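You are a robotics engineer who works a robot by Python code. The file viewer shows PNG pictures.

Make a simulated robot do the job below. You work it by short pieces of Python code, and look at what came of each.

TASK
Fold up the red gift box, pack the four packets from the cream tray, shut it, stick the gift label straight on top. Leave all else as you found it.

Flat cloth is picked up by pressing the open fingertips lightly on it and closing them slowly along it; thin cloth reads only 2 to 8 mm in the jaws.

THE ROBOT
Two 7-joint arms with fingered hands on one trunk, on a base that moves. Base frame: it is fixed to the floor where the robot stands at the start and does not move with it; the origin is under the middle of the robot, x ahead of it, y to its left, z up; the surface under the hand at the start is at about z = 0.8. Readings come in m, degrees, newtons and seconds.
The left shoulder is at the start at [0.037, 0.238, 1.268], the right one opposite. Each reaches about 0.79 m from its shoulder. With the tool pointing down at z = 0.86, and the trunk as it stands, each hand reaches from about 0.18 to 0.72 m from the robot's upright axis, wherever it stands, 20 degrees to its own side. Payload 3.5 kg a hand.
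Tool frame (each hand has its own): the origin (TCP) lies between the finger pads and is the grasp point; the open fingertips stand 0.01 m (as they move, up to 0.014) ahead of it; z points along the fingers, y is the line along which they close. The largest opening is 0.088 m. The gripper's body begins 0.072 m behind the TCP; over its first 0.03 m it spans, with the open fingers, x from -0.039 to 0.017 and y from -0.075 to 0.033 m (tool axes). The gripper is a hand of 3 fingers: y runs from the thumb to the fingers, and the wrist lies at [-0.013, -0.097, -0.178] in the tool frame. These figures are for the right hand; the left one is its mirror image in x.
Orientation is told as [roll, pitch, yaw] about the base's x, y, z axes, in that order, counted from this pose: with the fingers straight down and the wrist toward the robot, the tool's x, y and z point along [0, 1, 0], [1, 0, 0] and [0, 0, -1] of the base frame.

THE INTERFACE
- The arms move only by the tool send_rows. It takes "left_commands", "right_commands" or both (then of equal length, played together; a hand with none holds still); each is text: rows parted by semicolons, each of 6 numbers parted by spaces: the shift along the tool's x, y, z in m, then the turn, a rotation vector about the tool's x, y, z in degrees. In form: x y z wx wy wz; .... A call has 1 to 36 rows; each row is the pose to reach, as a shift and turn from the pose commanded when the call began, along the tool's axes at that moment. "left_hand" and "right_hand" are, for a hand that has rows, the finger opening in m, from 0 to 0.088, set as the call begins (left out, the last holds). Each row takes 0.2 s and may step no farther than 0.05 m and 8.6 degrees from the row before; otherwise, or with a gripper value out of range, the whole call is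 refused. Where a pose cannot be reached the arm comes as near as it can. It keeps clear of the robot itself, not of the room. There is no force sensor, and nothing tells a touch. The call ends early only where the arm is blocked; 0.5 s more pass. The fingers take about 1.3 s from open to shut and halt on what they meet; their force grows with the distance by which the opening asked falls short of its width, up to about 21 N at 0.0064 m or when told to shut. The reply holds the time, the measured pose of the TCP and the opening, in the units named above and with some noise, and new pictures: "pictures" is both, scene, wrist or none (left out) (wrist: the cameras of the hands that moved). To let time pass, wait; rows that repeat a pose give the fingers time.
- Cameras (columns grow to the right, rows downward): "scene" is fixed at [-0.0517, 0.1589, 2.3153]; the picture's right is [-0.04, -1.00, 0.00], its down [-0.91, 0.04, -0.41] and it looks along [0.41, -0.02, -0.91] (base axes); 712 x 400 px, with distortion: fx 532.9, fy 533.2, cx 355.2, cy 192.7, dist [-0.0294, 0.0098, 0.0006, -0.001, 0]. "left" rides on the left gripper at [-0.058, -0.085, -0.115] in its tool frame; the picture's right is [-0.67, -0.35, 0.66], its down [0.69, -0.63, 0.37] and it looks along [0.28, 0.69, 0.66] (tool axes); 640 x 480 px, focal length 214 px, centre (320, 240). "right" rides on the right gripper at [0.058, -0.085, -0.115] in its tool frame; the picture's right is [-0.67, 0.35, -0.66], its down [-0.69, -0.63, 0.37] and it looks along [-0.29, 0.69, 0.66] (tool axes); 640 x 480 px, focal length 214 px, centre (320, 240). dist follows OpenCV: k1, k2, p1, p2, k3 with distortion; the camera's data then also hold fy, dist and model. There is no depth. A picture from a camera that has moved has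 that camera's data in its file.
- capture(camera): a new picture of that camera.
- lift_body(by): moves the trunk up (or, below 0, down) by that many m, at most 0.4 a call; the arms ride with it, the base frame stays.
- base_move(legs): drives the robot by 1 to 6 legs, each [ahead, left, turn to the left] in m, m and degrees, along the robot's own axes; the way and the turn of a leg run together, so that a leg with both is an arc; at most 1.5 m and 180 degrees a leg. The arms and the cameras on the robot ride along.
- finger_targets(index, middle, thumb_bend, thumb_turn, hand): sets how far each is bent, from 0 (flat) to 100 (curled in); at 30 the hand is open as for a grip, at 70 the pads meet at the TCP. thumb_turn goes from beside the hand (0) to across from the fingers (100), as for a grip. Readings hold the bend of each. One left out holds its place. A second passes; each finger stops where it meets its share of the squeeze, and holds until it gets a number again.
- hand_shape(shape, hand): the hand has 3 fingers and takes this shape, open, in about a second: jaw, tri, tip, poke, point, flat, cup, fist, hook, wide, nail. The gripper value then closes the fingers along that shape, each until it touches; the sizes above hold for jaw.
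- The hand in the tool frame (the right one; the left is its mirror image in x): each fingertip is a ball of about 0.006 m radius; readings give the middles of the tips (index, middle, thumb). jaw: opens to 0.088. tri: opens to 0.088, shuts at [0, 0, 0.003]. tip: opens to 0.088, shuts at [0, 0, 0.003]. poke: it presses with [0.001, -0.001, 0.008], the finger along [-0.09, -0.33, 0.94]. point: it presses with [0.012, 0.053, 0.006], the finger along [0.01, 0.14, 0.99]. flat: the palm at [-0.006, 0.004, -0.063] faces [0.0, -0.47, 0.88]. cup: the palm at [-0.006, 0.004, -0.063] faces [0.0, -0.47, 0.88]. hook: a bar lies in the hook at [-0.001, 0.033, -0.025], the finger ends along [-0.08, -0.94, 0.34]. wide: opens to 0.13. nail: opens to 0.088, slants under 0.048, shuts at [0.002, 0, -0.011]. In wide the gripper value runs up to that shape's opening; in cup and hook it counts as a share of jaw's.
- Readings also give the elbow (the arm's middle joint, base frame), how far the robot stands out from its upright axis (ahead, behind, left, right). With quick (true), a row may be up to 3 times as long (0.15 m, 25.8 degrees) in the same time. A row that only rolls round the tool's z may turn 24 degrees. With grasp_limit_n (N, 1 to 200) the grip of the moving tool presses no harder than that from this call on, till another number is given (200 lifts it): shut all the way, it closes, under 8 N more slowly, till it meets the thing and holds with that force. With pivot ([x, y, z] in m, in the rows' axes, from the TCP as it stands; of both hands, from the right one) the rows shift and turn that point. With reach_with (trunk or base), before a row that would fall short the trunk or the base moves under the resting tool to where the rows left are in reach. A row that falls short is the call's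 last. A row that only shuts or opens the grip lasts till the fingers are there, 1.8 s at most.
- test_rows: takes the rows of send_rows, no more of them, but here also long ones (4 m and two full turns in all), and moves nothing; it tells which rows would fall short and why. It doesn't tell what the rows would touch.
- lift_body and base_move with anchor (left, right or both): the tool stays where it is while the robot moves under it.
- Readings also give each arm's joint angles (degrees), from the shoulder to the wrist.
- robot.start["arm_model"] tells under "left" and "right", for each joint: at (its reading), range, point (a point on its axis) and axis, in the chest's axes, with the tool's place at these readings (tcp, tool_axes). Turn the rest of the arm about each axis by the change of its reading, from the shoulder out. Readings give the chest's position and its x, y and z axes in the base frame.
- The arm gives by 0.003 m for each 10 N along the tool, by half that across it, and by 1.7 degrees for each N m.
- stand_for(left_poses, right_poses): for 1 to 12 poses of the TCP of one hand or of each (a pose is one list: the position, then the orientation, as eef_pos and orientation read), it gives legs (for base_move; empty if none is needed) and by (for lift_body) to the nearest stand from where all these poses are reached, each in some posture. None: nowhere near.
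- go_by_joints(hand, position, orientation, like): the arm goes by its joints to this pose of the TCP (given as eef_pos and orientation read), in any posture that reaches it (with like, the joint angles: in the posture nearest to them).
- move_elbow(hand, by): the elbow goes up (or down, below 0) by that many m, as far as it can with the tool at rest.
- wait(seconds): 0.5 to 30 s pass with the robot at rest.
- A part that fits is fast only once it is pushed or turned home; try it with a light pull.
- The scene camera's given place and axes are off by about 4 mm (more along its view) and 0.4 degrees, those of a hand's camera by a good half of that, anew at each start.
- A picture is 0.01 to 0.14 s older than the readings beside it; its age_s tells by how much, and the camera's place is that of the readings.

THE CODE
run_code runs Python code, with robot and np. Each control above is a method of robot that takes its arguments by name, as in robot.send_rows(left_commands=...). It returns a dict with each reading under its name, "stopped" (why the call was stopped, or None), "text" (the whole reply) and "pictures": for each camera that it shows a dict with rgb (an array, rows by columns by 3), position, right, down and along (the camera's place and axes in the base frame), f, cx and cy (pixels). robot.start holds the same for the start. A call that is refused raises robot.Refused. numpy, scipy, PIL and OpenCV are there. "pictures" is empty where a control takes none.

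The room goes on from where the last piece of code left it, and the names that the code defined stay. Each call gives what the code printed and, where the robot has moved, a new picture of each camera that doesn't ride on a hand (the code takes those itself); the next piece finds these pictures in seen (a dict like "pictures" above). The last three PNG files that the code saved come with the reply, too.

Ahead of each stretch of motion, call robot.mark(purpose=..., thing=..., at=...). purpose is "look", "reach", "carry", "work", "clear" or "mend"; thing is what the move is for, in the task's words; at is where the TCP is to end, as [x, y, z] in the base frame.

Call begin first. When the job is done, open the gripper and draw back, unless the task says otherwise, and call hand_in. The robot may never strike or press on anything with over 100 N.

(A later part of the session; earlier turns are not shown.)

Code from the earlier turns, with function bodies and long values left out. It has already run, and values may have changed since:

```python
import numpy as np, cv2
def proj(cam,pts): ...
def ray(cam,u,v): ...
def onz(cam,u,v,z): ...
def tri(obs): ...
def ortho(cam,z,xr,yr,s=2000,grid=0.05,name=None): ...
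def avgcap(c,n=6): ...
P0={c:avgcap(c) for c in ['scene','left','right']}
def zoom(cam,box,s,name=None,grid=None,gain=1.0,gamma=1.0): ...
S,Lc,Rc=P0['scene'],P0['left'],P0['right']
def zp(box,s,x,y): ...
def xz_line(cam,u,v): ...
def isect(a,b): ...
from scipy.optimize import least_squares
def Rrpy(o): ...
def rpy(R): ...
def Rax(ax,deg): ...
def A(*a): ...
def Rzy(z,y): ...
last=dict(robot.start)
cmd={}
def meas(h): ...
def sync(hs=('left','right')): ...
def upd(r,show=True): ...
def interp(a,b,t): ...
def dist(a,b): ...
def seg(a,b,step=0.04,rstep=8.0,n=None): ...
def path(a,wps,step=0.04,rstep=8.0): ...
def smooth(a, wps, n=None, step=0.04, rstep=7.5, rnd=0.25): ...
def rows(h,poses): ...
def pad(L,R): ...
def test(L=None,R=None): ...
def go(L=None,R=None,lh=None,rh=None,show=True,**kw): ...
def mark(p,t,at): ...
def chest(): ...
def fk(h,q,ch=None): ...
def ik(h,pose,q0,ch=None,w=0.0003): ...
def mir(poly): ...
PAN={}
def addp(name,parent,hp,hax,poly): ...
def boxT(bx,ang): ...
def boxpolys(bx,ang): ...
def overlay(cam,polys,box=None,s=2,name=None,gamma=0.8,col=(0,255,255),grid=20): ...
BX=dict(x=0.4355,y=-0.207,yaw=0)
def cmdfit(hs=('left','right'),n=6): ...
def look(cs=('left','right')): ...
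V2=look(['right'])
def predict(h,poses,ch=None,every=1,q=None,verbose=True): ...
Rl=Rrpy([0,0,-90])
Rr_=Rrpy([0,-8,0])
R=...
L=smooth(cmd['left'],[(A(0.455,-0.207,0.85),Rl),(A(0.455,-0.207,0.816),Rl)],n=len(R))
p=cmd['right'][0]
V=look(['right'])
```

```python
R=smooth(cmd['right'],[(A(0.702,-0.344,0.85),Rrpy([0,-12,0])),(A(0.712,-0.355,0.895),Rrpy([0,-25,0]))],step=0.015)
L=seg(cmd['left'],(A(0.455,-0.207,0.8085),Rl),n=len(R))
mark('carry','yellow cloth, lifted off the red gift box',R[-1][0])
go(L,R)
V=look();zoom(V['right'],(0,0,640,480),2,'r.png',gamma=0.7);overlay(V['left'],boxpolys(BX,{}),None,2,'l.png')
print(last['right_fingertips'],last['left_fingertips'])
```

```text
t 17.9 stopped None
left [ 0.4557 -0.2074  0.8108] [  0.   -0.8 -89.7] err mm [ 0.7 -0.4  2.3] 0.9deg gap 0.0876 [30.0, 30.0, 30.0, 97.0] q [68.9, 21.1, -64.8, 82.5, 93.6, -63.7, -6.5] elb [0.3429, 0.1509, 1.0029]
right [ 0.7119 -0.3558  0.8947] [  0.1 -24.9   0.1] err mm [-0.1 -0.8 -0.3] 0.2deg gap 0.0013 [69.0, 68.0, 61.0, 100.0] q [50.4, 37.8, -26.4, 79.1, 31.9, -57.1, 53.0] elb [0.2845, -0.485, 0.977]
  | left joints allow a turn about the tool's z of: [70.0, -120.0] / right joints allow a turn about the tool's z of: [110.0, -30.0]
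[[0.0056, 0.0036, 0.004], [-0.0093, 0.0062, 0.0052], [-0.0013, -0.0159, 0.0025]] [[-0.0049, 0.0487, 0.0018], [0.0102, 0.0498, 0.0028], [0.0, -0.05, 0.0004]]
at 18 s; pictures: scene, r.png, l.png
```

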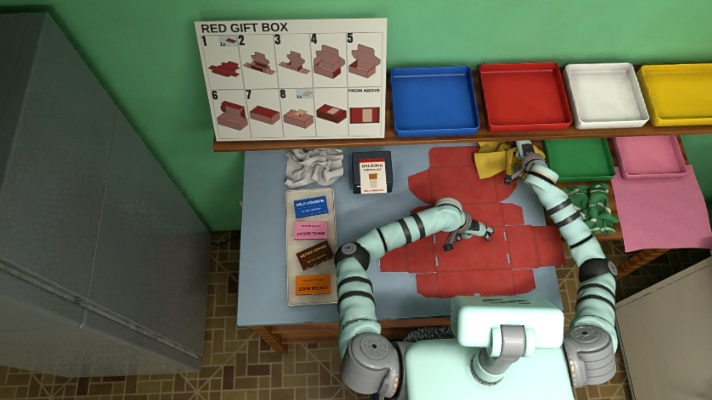

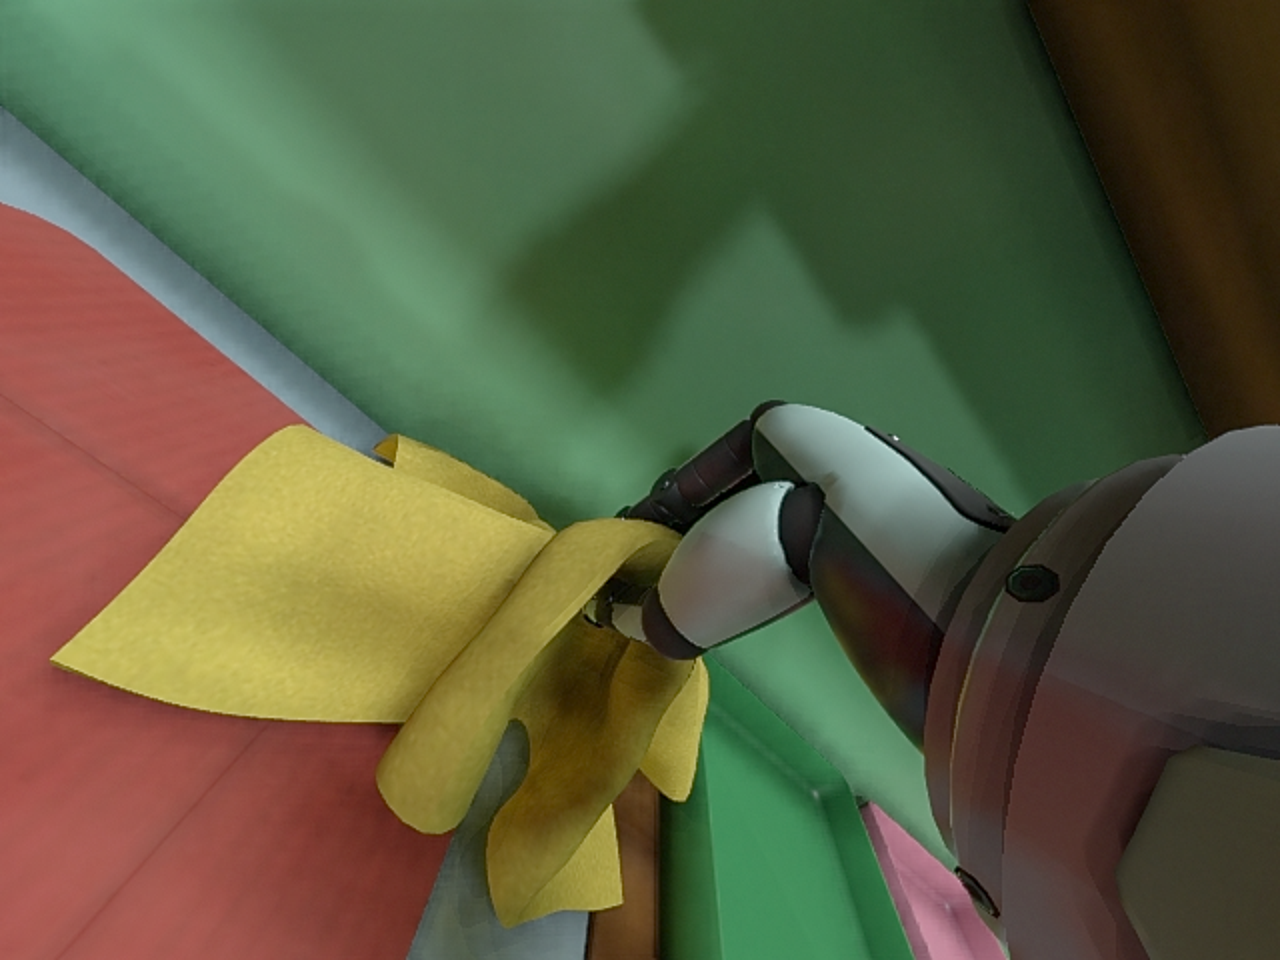

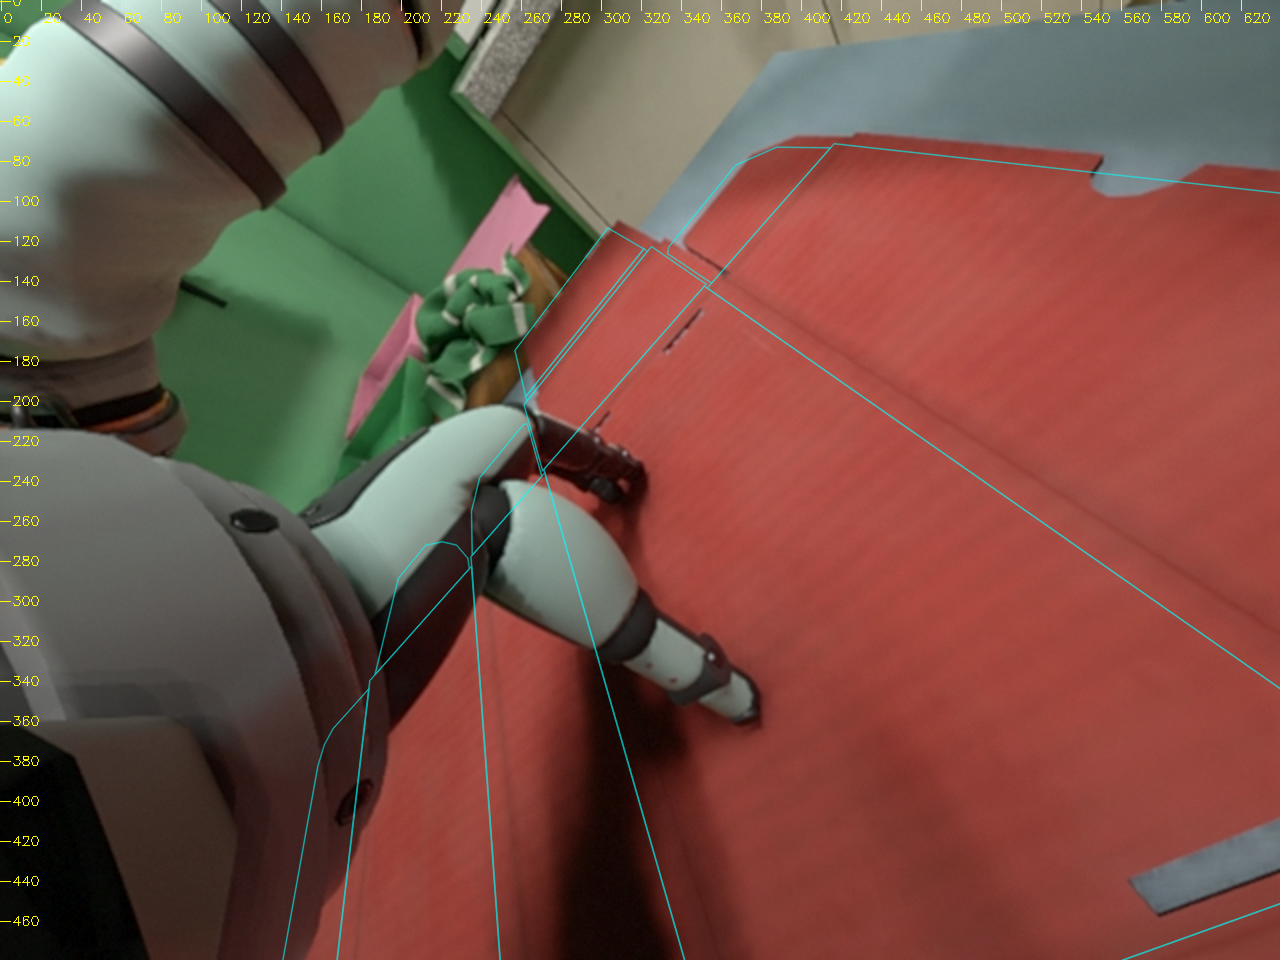

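```python
from scipy.ndimage import map_coordinates, gaussian_filter
def redness(cam):
    a=cam['rgb'].astype(float)+6
    return gaussian_filter((a[...,0]-np.maximum(a[...,1],a[...,2]))/(a.sum(-1))*3,0.7)
def edgepts(sp=0.008):
    out=[]
    for n,(par,hp,hax,poly) in PAN.items():
        for i in range(len(poly)):
            p,q=poly[i],poly[(i+1)%len(poly)];l=np.linalg.norm(q-p)
            if l<0.012: continue
            k=max(1,int(l/sp))
            for t in (np.arange(k)+.5)/k: out.append((n,p+(q-p)*t,(q-p)/l))
    return out
EP=edgepts();EN=np.array([e[0] for e in EP]);EX=np.array([e[1] for e in EP]);ED=np.array([e[2] for e in EP])
def worldpts(bx,ang):
    T=boxT(bx,ang);X=np.zeros_like(EX);D=X.copy()
    for n,(R,t) in T.items():
        m=EN==n;X[m]=EX[m]@R.T+t;D[m]=ED[m]@R.T
    return X,D
def fitbox(cams,bx,ang,free,rngs=(8,5,3,2),thr=0.07,only=None,verbose=True):
    bx=dict(bx);ang=dict(ang);reds=[redness(c) for c in cams]
    sc={k:(0.001 if k in('x','y','z') else 1.0) for k in free}
    def unpack(v):
        b=dict(bx);a=dict(ang)
        for k,x in zip(free,v):
            if k in('x','y','z','yaw','pitch','roll'): b[k]=bx.get(k,0.8015 if k=='z' else 0)+x*sc[k]
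            else: a[k]=ang.get(k,0)+x
        return b,a
    for rg in rngs:
        X,D=worldpts(bx,ang);M=[]
        for c,red in zip(cams,reds):
            H,W=red.shape;uv=proj(c,X);t=proj(c,X+D*1e-4)-uv;t/=np.linalg.norm(t,axis=1)[:,None]+1e-12;nn=np.c_[-t[:,1],t[:,0]]
            rr=rg*(0.5 if 'dist' in c else 1.0)+0.5
            ok=((X-c['position'])@c['along']>0.02)&(uv[:,0]>5)&(uv[:,0]<W-5)&(uv[:,1]>5)&(uv[:,1]<H-5)
            if only is not None: ok&=np.isin(EN,only)
            # keep only silhouette points of the model
            mk=np.zeros((H*3,W*3),np.uint8)
            for n,p in boxpolys(bx,ang).items():
                if ((p-c['position'])@c['along']).min()>0.005: cv2.fillPoly(mk,[np.clip((proj(c,p)+.5)*3,-1e5,1e5).astype(np.int32)],1)
            def inm(q): return map_coordinates(mk,[(q[:,1]+.5)*3,(q[:,0]+.5)*3],order=0,mode='nearest')
            i1,i2=inm(uv+nn*2),inm(uv-nn*2);ok&=i1!=i2
            nn=nn*np.where(i1>i2,1,-1)[:,None]
            s=np.arange(-rr,rr+.01,0.25);q=uv[:,None]+nn[:,None]*s[None,:,None]
            def samp(q): return map_coordinates(red,[q[...,1],q[...,0]],order=1,mode='nearest')
            g=samp(q+nn[:,None]*.75)-samp(q-nn[:,None]*.75);j=g.argmax(1);gm=g.max(1)
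            tgt=uv+nn*s[j][:,None]
            ok&=(gm>thr)&(j>0)&(j<len(s)-1)&(samp(tgt+nn*2)>0.25)&(samp(tgt-nn*2)<0.2)
            M.append((ok,tgt,nn))
        def res(v):
            b,a=unpack(v);X,_=worldpts(b,a)
            return np.concatenate([((proj(c,X[ok])-tg[ok])*nn[ok]).sum(1) for c,(ok,tg,nn) in zip(cams,M)]+[v*0.02])
        s=least_squares(res,np.zeros(len(free)),loss='cauchy',f_scale=max(0.5,rg/5));bx,ang=unpack(s.x)
    if verbose:
        print('fit',{k:round(float(v),4) for k,v in bx.items()},{k:round(float(v),1) for k,v in ang.items()},'n',[int(m[0].sum()) for m in M],'med %.2f'%np.median(abs(s.fun)))
    return bx,ang
Sc=robot.capture(camera='scene')['pictures']['scene']
print('start');fitbox([S],BX,{},['x','y','yaw']);fitbox([Rc],BX,{},['x','y','yaw']);fitbox([Lc],BX,{},['x','y','yaw'])
print('now');b1,_=fitbox([Sc],BX,{},['x','y','yaw']);b2,_=fitbox([V['left']],b1,{},['x','y','yaw']);
overlay(V['left'],boxpolys(b2,{}),None,2,'l.png');
```

```text
start
fit {'x': 0.438, 'y': -0.2077, 'yaw': -0.103} {} n [138] med 0.24
fit {'x': 0.4358, 'y': -0.2072, 'yaw': -0.1053} {} n [159] med 0.25
fit {'x': 0.4342, 'y': -0.2053, 'yaw': -0.3389} {} n [89] med 0.25
now
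fit {'x': 0.432, 'y': -0.2055, 'yaw': -0.1322} {} n [160] med 0.25
fit {'x': 0.431, 'y': -0.1997, 'yaw': -0.7404} {} n [52] med 0.32
at 18 s; pictures: l.png
```

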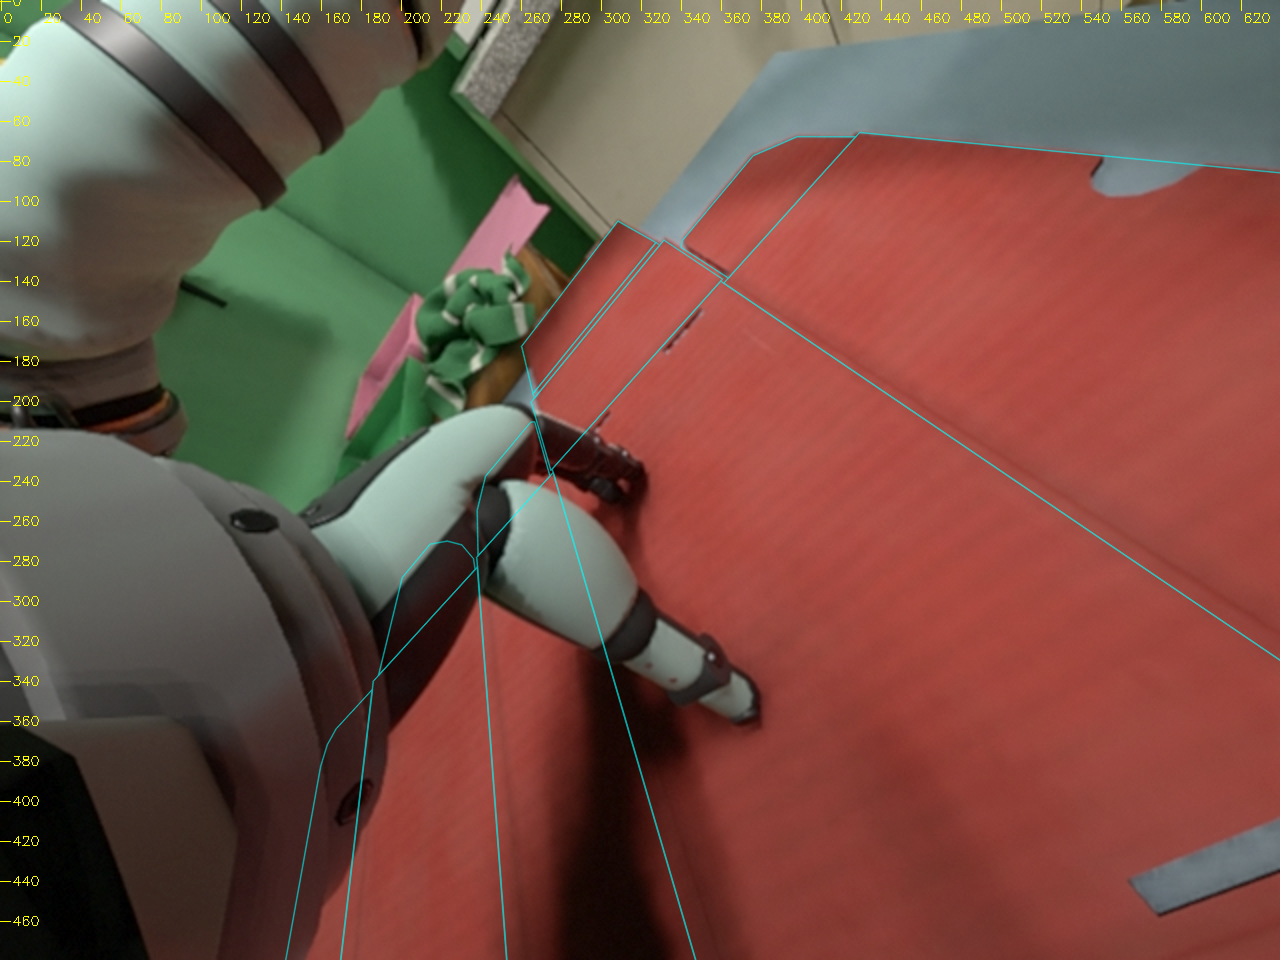

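```python
Rh=Rax('x',-1.6)@Rrpy([0,0,-90])
p0=A(0.455,-0.207,0.8075)
L=[(p0,Rh)]+smooth((p0,Rh),[(p0+[-0.08,0.04,0],Rh),(p0+[-0.12,0.103,0],Rh)],step=0.018)
predict('left',L)
mark('work','red gift box (flat), drawn from under the cloth',L[-1][0])
go(L)
V=look();Sc=robot.capture(camera='scene')['pictures']['scene']
BX,_=fitbox([Sc],dict(x=0.312,y=-0.102,yaw=0),{},['x','y','yaw'],rngs=(20,12,8,5,3,2))
zoom(V['right'],(0,0,640,480),2,'r.png',gamma=0.7);overlay(V['left'],boxpolys(BX,{}),None,2,'l.png');overlay(Sc,boxpolys(BX,{}),(280,120,600,380),4,'a.png')
print(last['left_fingertips'])
```

```text
left max err 0.0mm 0.0deg elbow z min 0.986 end [0.292 0.28  0.988] wrist z 0.982 0.983 q [ 55.  43. -67. 121.  80. -63.   9.]
t 21.0 stopped None
left [ 0.3369 -0.1044  0.8102] [  0.1  -1.4 -90.1] err mm [ 1.9 -0.4  2.7] 0.2deg gap 0.0798 [30.0, 31.0, 38.0, 97.0] q [56.1, 43.6, -67.3, 121.2, 80.1, -62.7, 10.1] elb [0.2952, 0.2781, 0.9939]
right [ 0.7122 -0.356   0.8948] [  0.1 -24.9   0.1] err mm [ 0.2 -1.  -0.2] 0.2deg gap 0.0013 [69.0, 68.0, 61.0, 100.0] q [50.4, 37.8, -26.4, 78.9, 32.0, -56.9, 52.9] elb [0.2845, -0.485, 0.977]
  | left joints allow a turn about the tool's z of: [250.0, -110.0]
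fit {'x': 0.3395, 'y': -0.0999, 'yaw': -5.407} {} n [25] med 0.26
[[-0.0049, 0.0487, 0.0018], [0.0091, 0.0494, 0.0034], [-0.0026, -0.0464, 0.0026]]
at 22 s; pictures: scene, r.png, l.png, a.png
```

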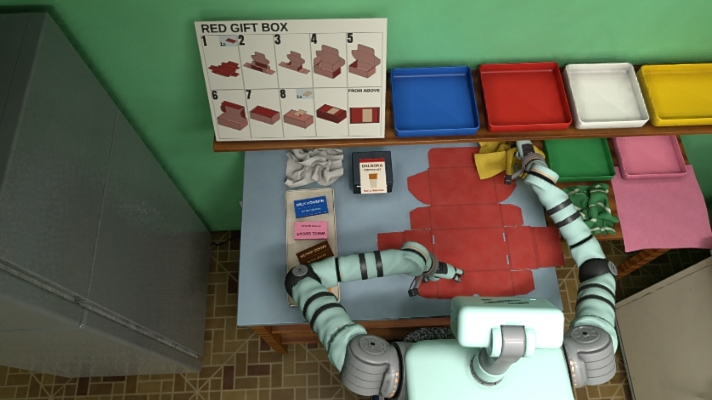

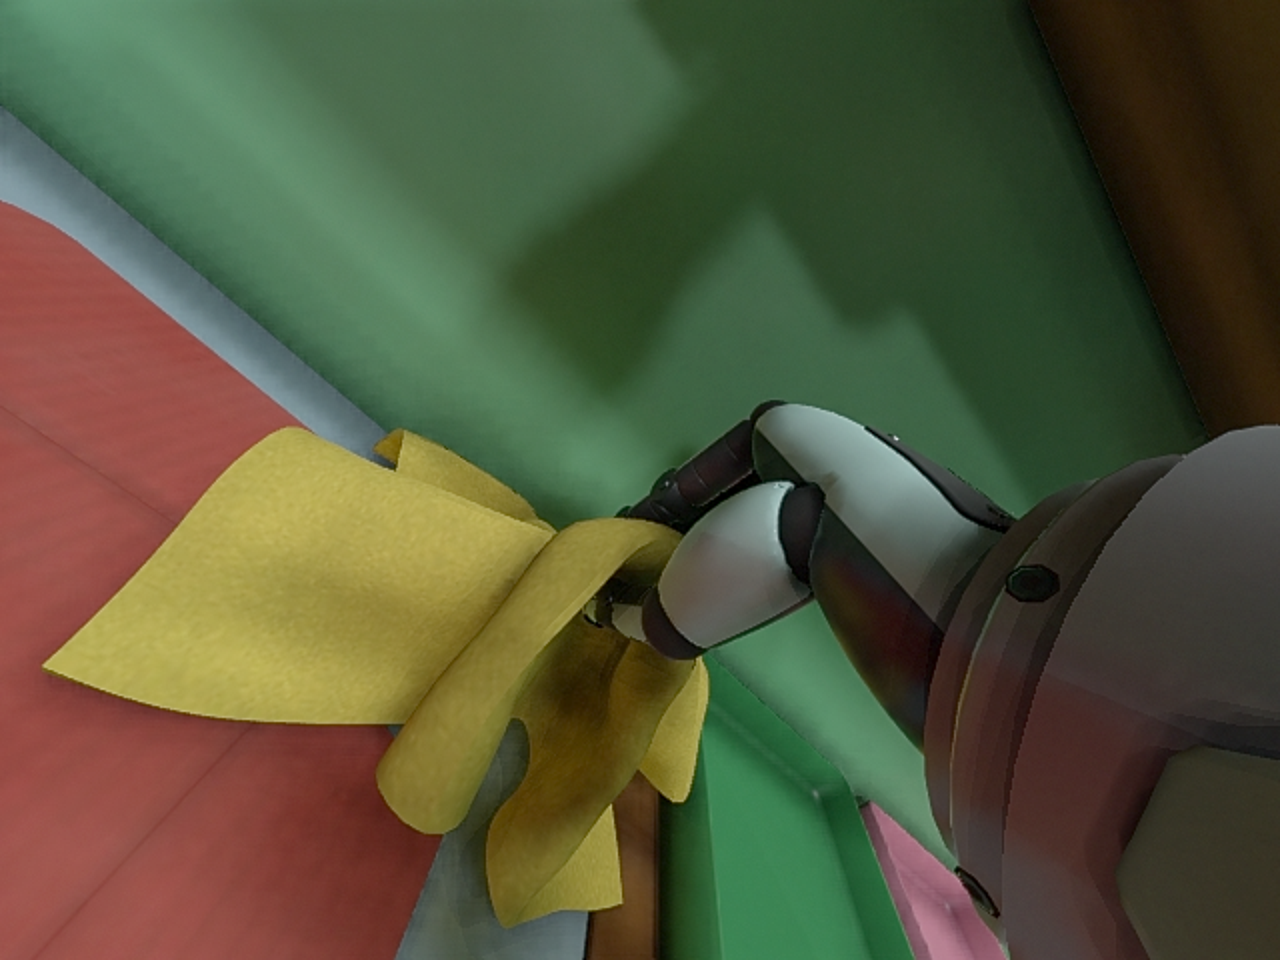

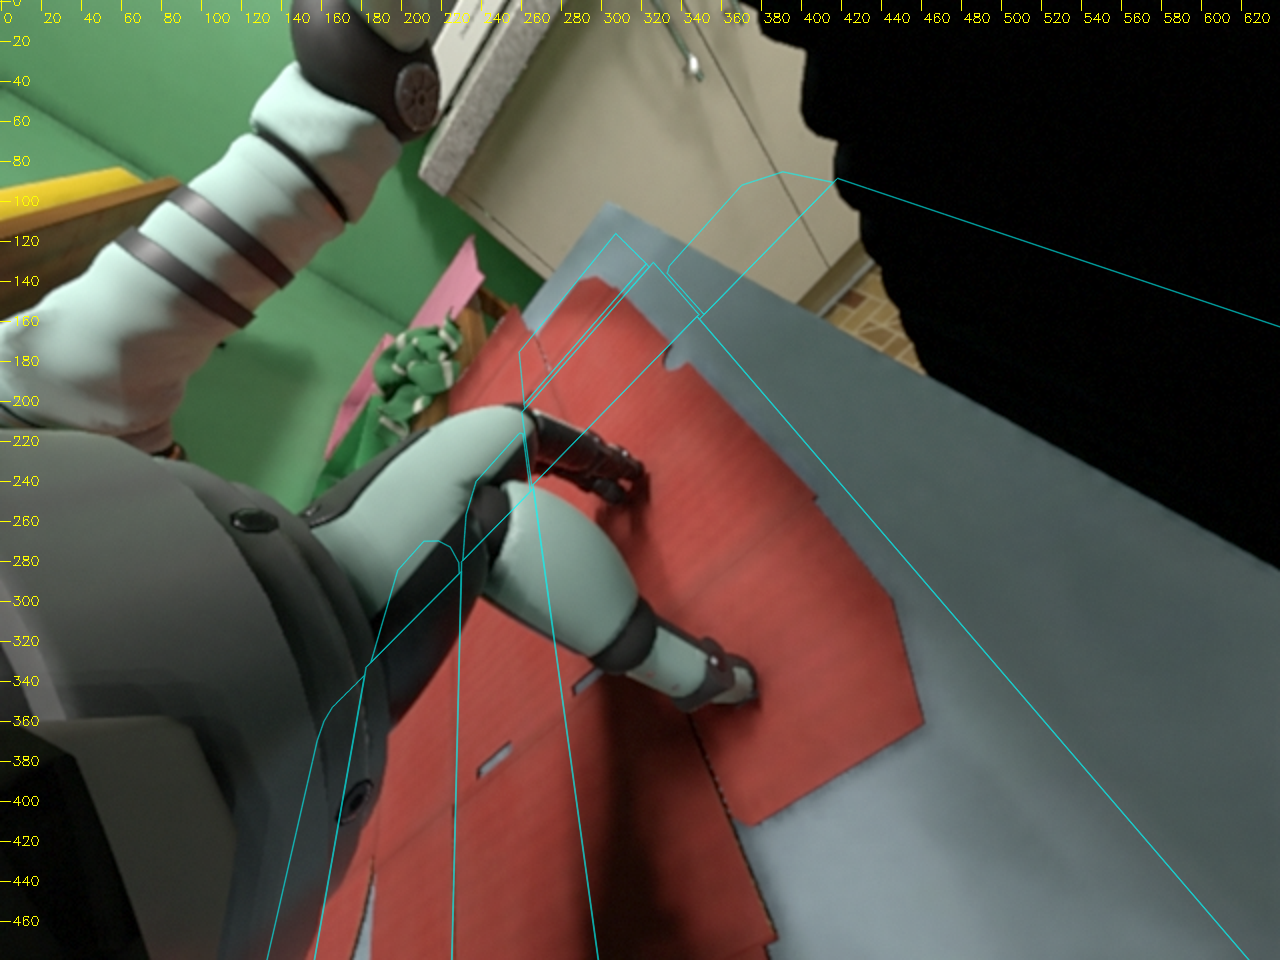

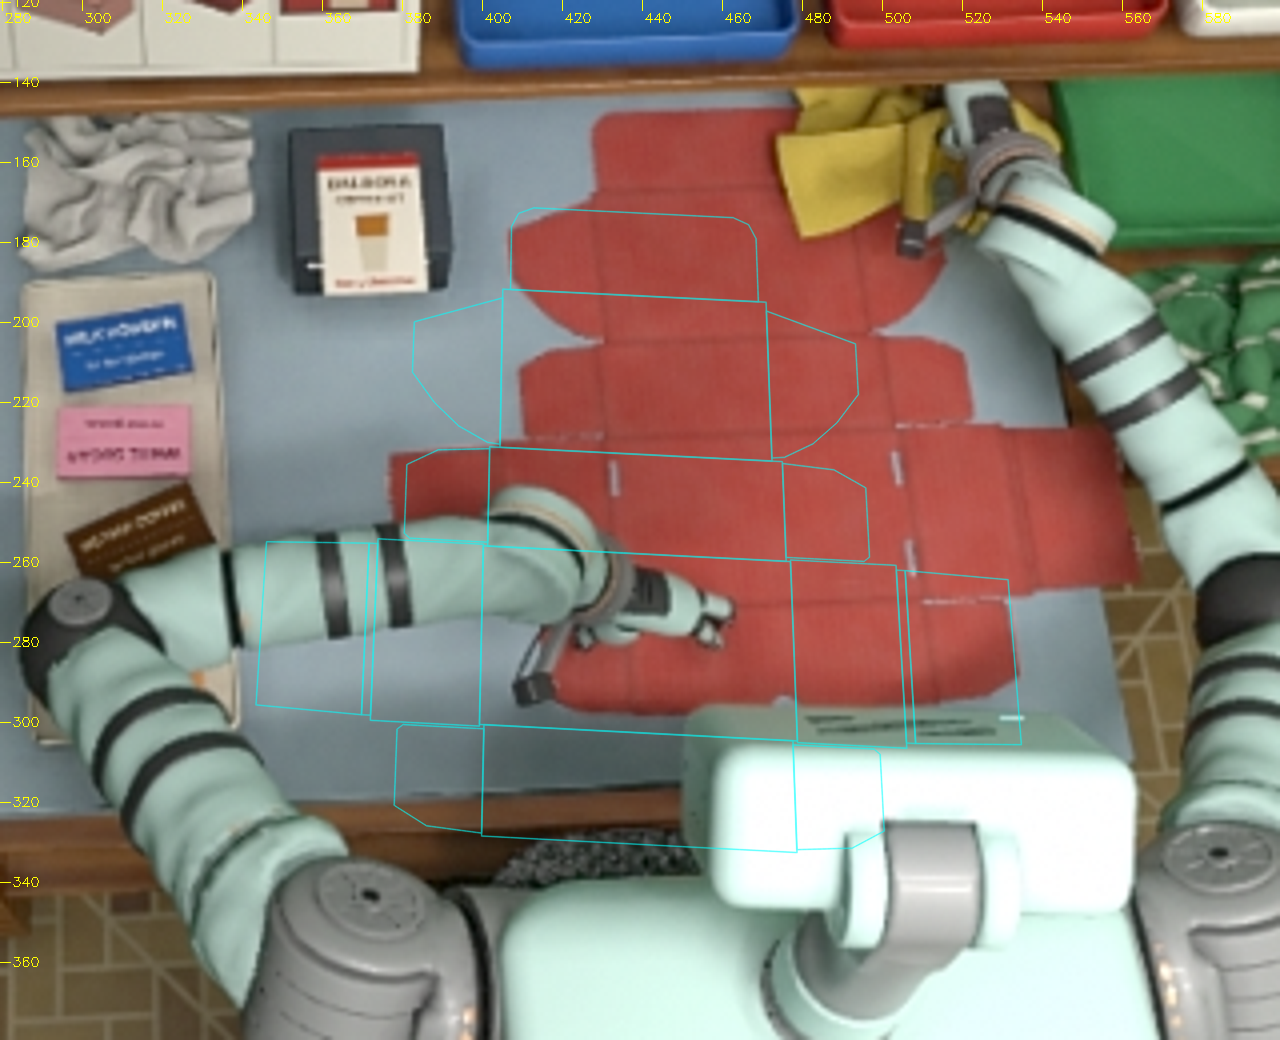

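```python
BX,_=fitbox([Sc],dict(x=0.43,y=-0.204,yaw=0),{},['x','y','yaw'],rngs=(12,8,5,3,2))
BX['x']-=0.0022;BX['y']+=0.0005
b2,_=fitbox([V['left']],BX,{},['x','y','yaw'])
def slots(bx):
    R,t=boxT(bx,{})['base'];o={}
    for s in(1,-1):
        for k in(1,-1):
            o['s%d%d'%(s,k)]=np.array([(k*.0215,s*.104,0),(k*.0485,s*.104,0),(k*.0485,s*.109,0),(k*.0215,s*.109,0)])@R.T+t
    return o
# friction centre of the flat blank
def area_c(p):
    x,y=p[:,0],p[:,1];c=x*np.roll(y,-1)-np.roll(x,-1)*y;a=c.sum()/2
    return abs(a),np.array([((x+np.roll(x,-1))*c).sum(),((y+np.roll(y,-1))*c).sum()])/(6*a)
ac=[area_c(v[3]) for v in PAN.values()];print('area',sum(a for a,c in ac),'centre',sum(a*c for a,c in ac)/sum(a for a,c in ac))
overlay(V['left'],{**boxpolys(b2,{}),**slots(b2)},(180,240,480,480),5,'l.png')
ortho(V['left'],0.802,(0.27,0.53),(-0.16,0.0),5000,grid=0.01,name='a.png');
```

```text
fit {'x': 0.429, 'y': -0.2027, 'yaw': -0.0876} {} n [158] med 0.26
fit {'x': 0.4257, 'y': -0.2013, 'yaw': -0.1258} {} n [66] med 0.28
area 0.1762306999999999 centre [ 0.0706 -0.    ]
at 22 s; pictures: l.png, a.png
```

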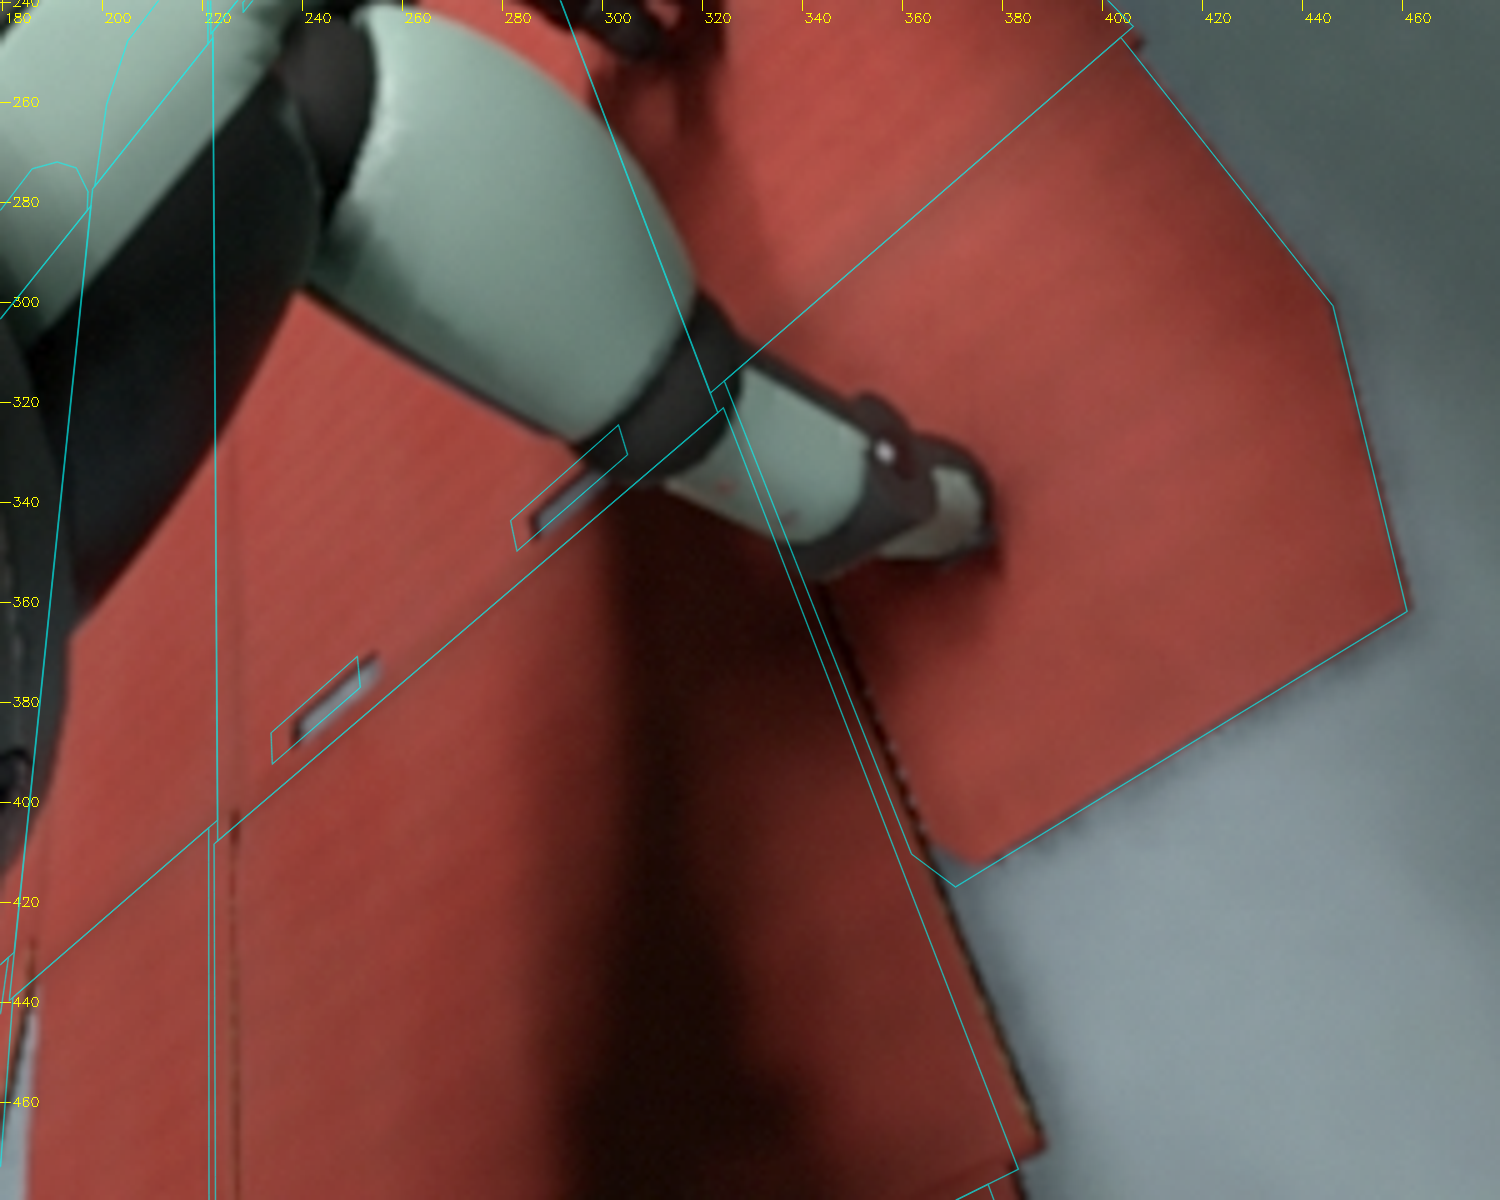

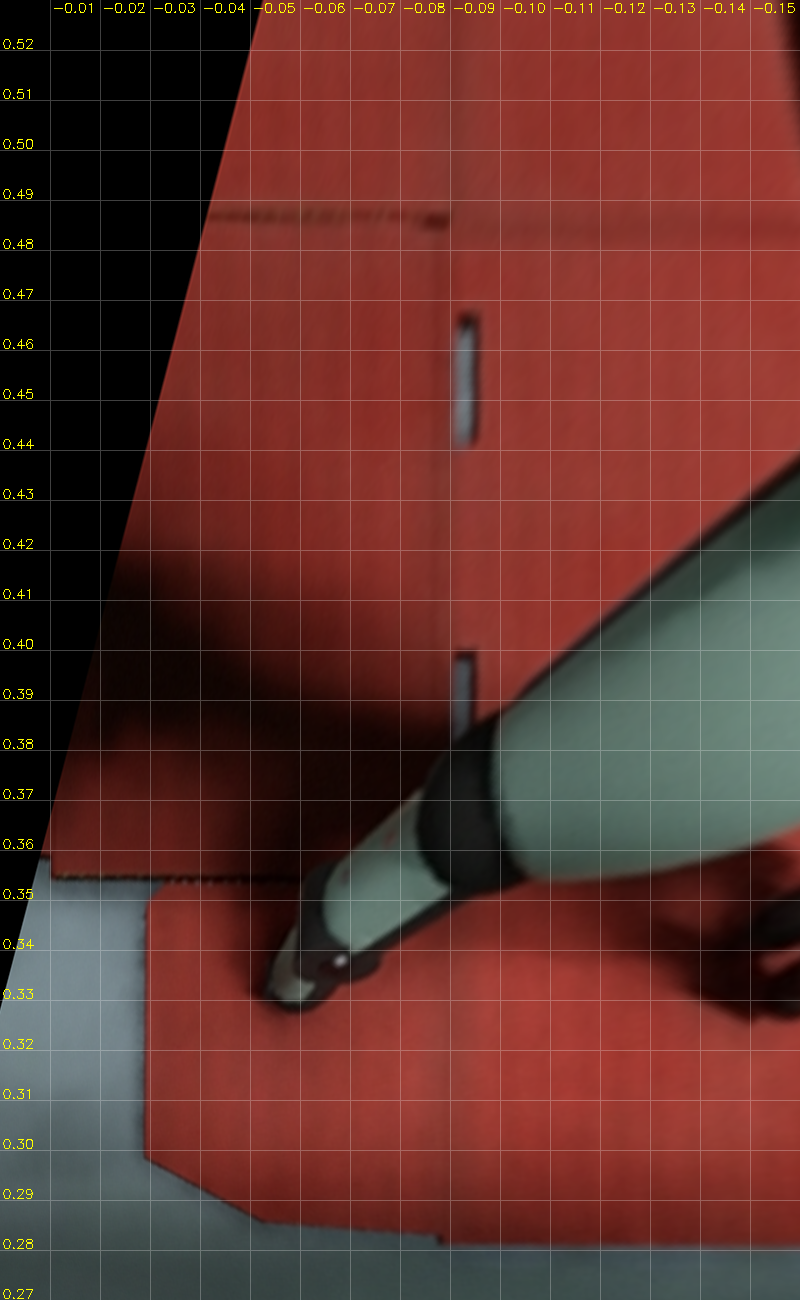

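```python
HIST=[('P0',P0),('V2',V2),('slid',{**V,'scene':Sc})]
def shot(tag,cs=('left','right','scene')):
    global V,Sc
    V=look(cs);Sc=V.get('scene',Sc);HIST.append((tag,V,dict(last)));return V
def at(pt,R,off): return (A(*pt)-R@A(*off),R)
TH=(0,-0.05,0.0004)
Rt=Rax('x',-8)@Rrpy([0,0,-90])
L=smooth(cmd['left'],[(cmd['left'][0]+[0.005,-0.003,0.016],Rh),at((0.392,-0.098,0.822),Rt,TH),at((0.392,-0.098,0.8045),Rt,TH)],step=0.02)
mark('mend','red gift box: thumb tip into its slot',L[-1][0])
go(L,show=True)
L=seg(cmd['left'],at((0.392-0.040,-0.098+0.024,0.8045),Rt,TH),step=0.012)
mark('work','red gift box (flat), drawn from under the cloth',at((0.392-0.135,0.01,0.8045),Rt,TH)[0])
go(L);shot('pull1')
b1,_=fitbox([Sc],dict(x=0.41,y=-0.19,yaw=0),{},['x','y','yaw'],rngs=(24,16,12,8,5,3,2))
overlay(Sc,boxpolys(b1,{}),(280,120,600,380),4,'a.png');zoom(V['left'],(180,200,480,440),5,'l.png',gamma=0.7);print(last['left_fingertips'])
```

```text
t 23.3 stopped None
left [ 0.391  -0.1481  0.8149] [  0.3  -7.4 -89.8] err mm [-1.  -0.6  3. ] 0.7deg gap 0.0826 [30.0, 30.0, 34.0, 97.0] q [58.8, 36.6, -64.5, 106.7, 87.0, -56.4, -2.9] elb [0.3136, 0.2484, 0.9883]
right [ 0.7115 -0.3569  0.8953] [  0.1 -24.9   0.1] err mm [-0.5 -1.9  0.3] 0.2deg gap 0.0013 [69.0, 68.0, 61.0, 100.0] q [50.4, 37.8, -26.4, 78.9, 32.0, -56.9, 53.0] elb [0.2845, -0.485, 0.977]
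  | left joints allow a turn about the tool's z of: [230.0, -110.0]
t 24.6 stopped None
left [ 0.3532 -0.123   0.8153] [  0.1  -7.4 -90.1] err mm [1.2 0.5 3.4] 0.6deg gap 0.082 [30.0, 30.0, 35.0, 100.0] q [54.8, 41.8, -65.1, 116.9, 81.7, -56.6, 2.5] elb [0.2934, 0.2765, 0.9856]
right [ 0.7114 -0.355   0.8945] [  0.1 -24.9   0.1] err mm [-0.6  0.  -0.5] 0.2deg gap 0.0013 [69.0, 68.0, 61.0, 100.0] q [50.4, 37.8, -26.4, 79.0, 32.0, -57.0, 53.0] elb [0.2845, -0.485, 0.977]
  | left joints allow a turn about the tool's z of: [240.0, -110.0]
fit {'x': 0.4238, 'y': -0.1982, 'yaw': 0.0906} {} n [160] med 0.24
[[-0.0049, 0.0487, 0.0018], [0.0104, 0.0488, 0.0023], [0.0013, -0.0524, 0.0006]]
at 25 s; pictures: scene, a.png, l.png
```

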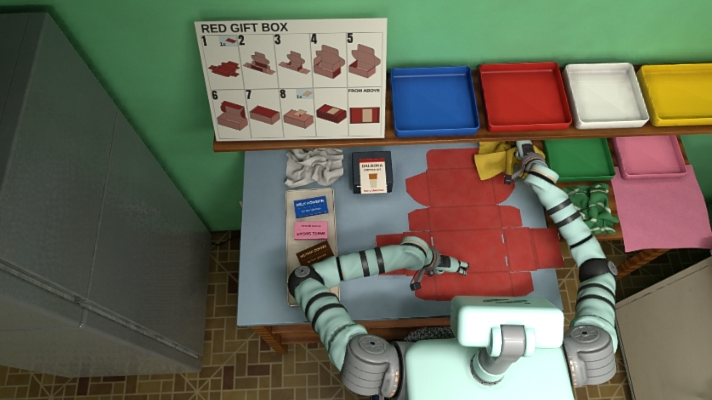

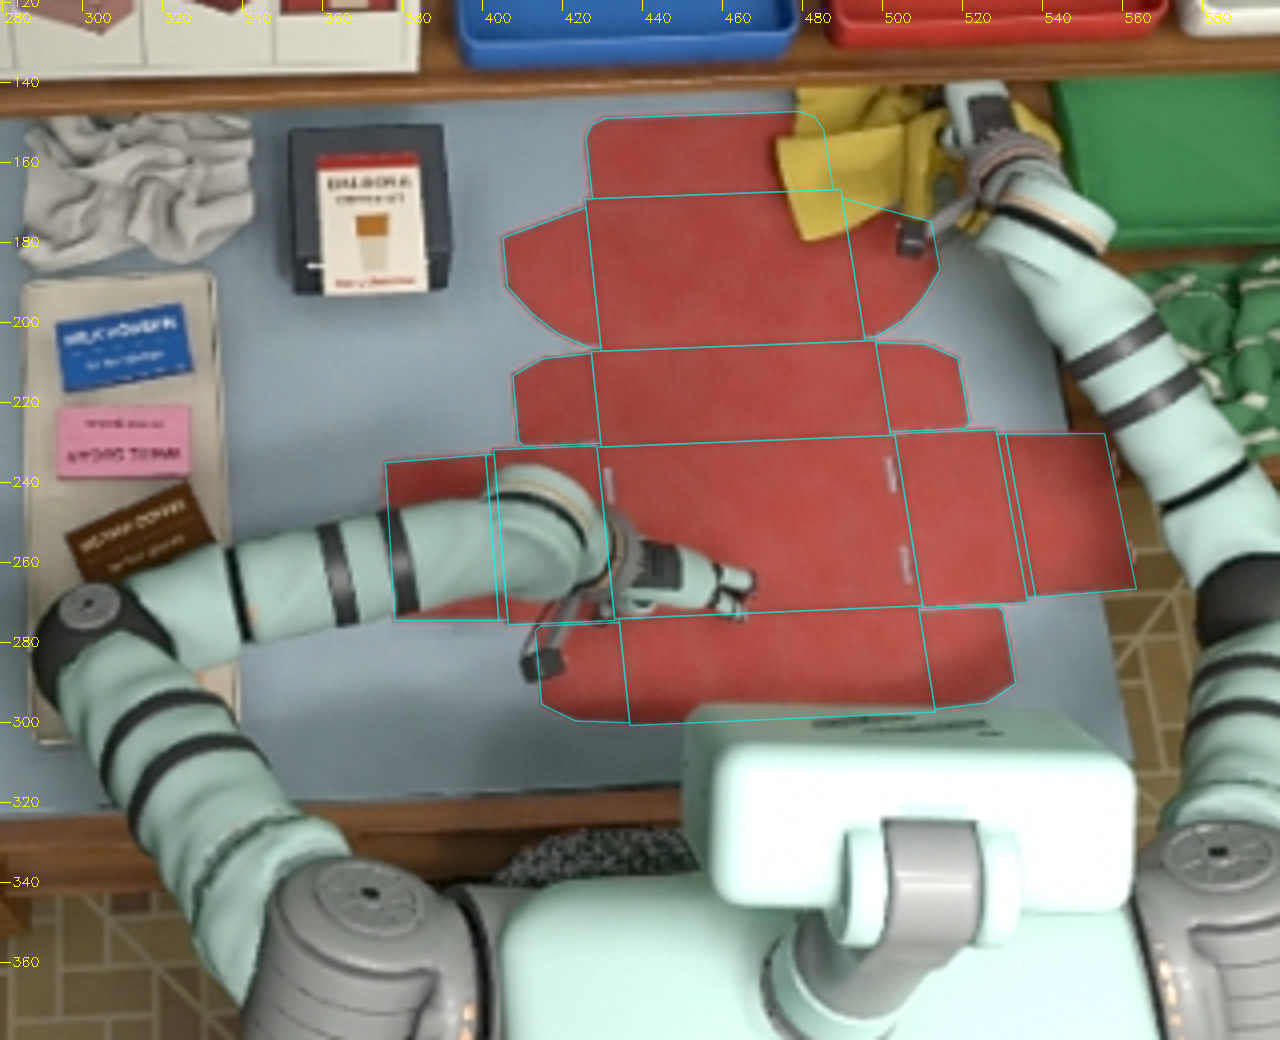

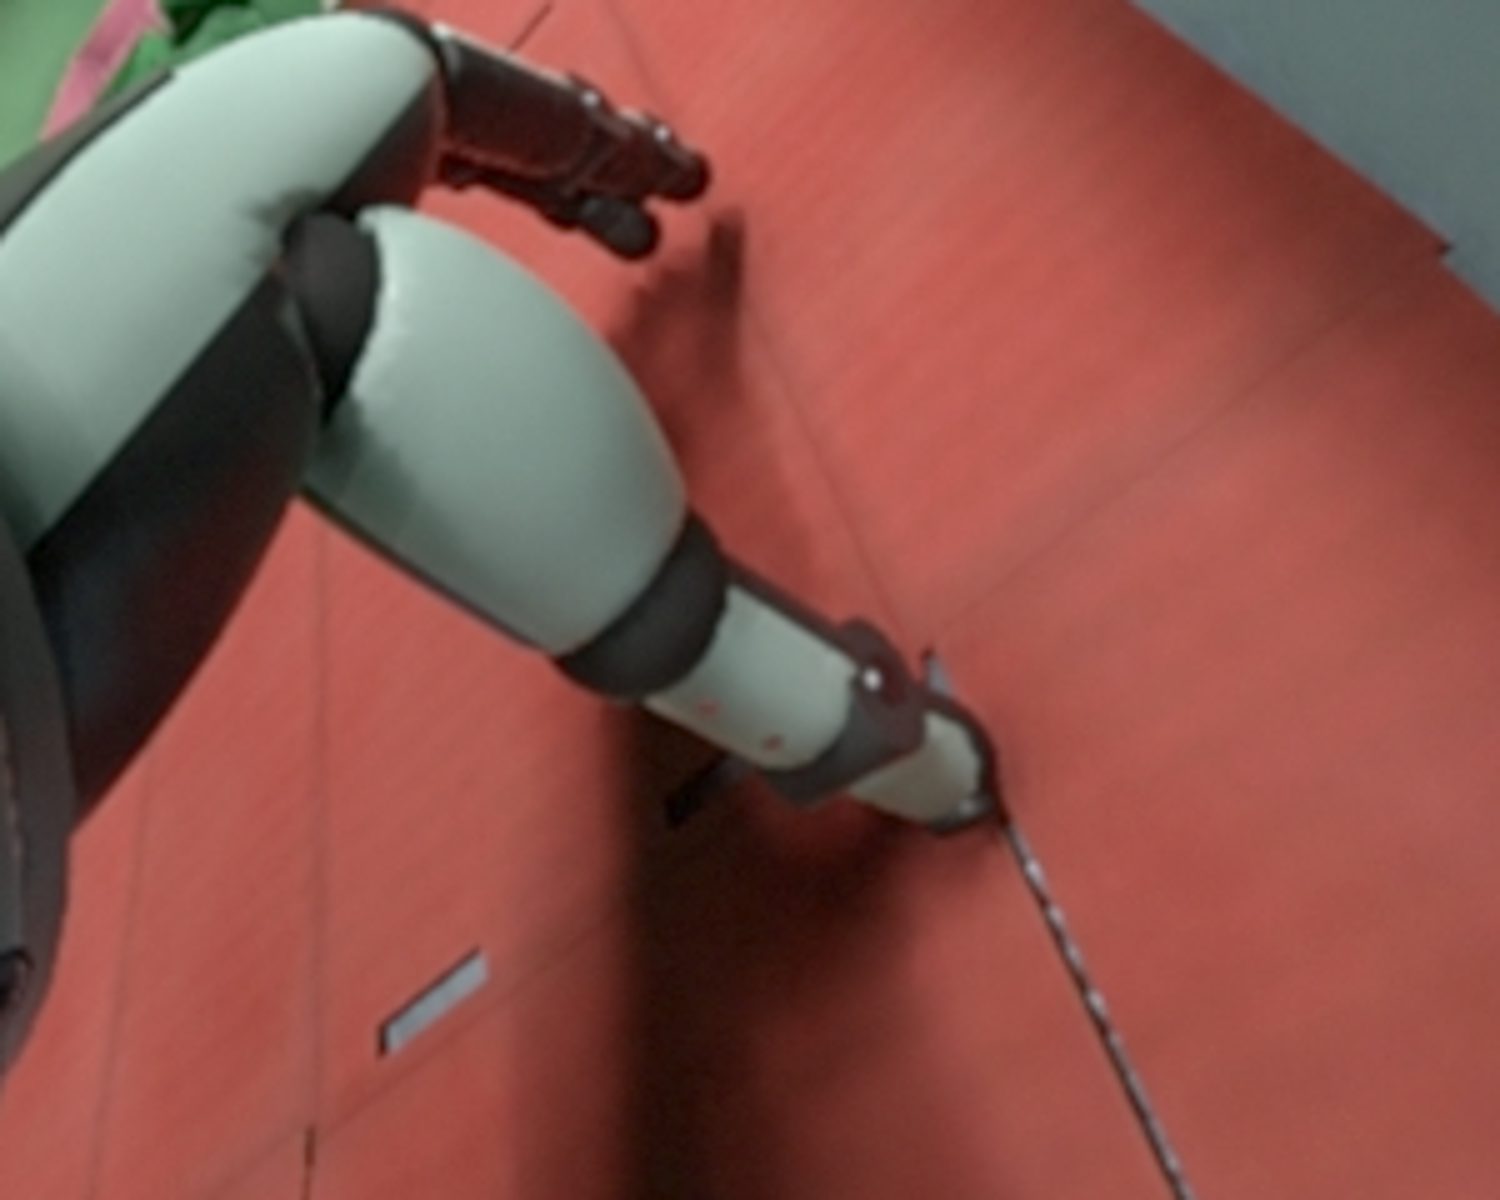

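```python
BX=dict(x=0.4216,y=-0.1977,yaw=0.15)
c=HIST[2][1]['left']
for uv in[(463,187),(430,125),(402,60),(378,15)]:
    d=ray(c,*uv);p=c['position']
    ax=A(0.0,-0.105);n=A(-d[1],d[0]);n/=np.linalg.norm(n);t=((ax-p[:2])@d[:2])/(d[:2]@d[:2])
    print(uv,'dir',d,'dist of tangent from axis %.3f'%abs((ax-p[:2])@n),'closest pt',p+t*d)
# planar push simulation, sticking contact
from matplotlib.path import Path as MP
g=np.stack(np.meshgrid(np.arange(-.15,.35,.008),np.arange(-.28,.28,.008)),-1).reshape(-1,2)
ins=np.zeros(len(g),bool)
for v in PAN.values(): ins|=MP(v[3][:,:2]).contains_points(g)
G=g[ins]
from scipy.optimize import minimize_scalar
def simpush(bx,cp,moves):
    p=A(bx['x'],bx['y']);th=np.radians(bx['yaw']);cp=A(*cp)
    r2=lambda t:np.array([[np.cos(t),-np.sin(t)],[np.sin(t),np.cos(t)]])
    for mv in moves:
        mv=A(*mv);n=int(np.linalg.norm(mv)/0.004)+1
        for i in range(n):
            c=p+r2(th)@cp;W=p+G@r2(th).T;W=W[(W[:,0]>0.237)&((W[:,1]>-0.445)|(W[:,0]>0.44))];rr=W-c;v=mv/n
            f=lambda w:np.linalg.norm(v+w*np.c_[-rr[:,1],rr[:,0]],axis=1).sum()
            w=minimize_scalar(f,bounds=(-.1,.1),method='bounded').x
            th+=w;p=c+v-r2(th)@cp
    return dict(x=p[0],y=p[1],yaw=np.degrees(th))
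b=simpush(BX,(0.2805,0.1015),[(-0.165,0)]);print(b)
pl=boxpolys(b,{});allp=np.vstack(list(pl.values()));print(allp.min(0),allp.max(0),allp[allp[:,0].argmin()])
overlay(Sc,pl,(280,120,600,380),4,'a.png')
IX=(-0.0049,0.0487,0.0018)
Rp=Rrpy([0,6,-15])
L=smooth(cmd['left'],[(cmd['left'][0]+[0.0,0,0.03],Rt),at((0.56,-0.09,0.87),Rrpy([0,0,-35]),IX),at((0.709,-0.088,0.85),Rp,IX),at((0.709,-0.088,0.815),Rp,IX)],step=0.04)
predict('left',L);print(len(L),test(L))
```

```text
(463, 187) dir [-0.2718 -0.5239 -0.8072] dist of tangent from axis 0.205 closest pt [ 0.1817 -0.1992  0.6405]
(430, 125) dir [-0.3449 -0.7012 -0.624 ] dist of tangent from axis 0.209 closest pt [ 0.1876 -0.1973  0.7618]
(402, 60) dir [-0.4048 -0.8114 -0.4216] dist of tangent from axis 0.208 closest pt [ 0.186  -0.1978  0.8289]
(378, 15) dir [-0.4205 -0.8617 -0.2838] dist of tangent from axis 0.210 closest pt [ 0.1884 -0.197   0.8638]
Traceback (most recent call last):
  File "code21", line 9, in <module>
    from matplotlib.path import Path as MP
ModuleNotFoundError: No module named 'matplotlib'
at 25 s; pictures: none, as the robot has not moved
```

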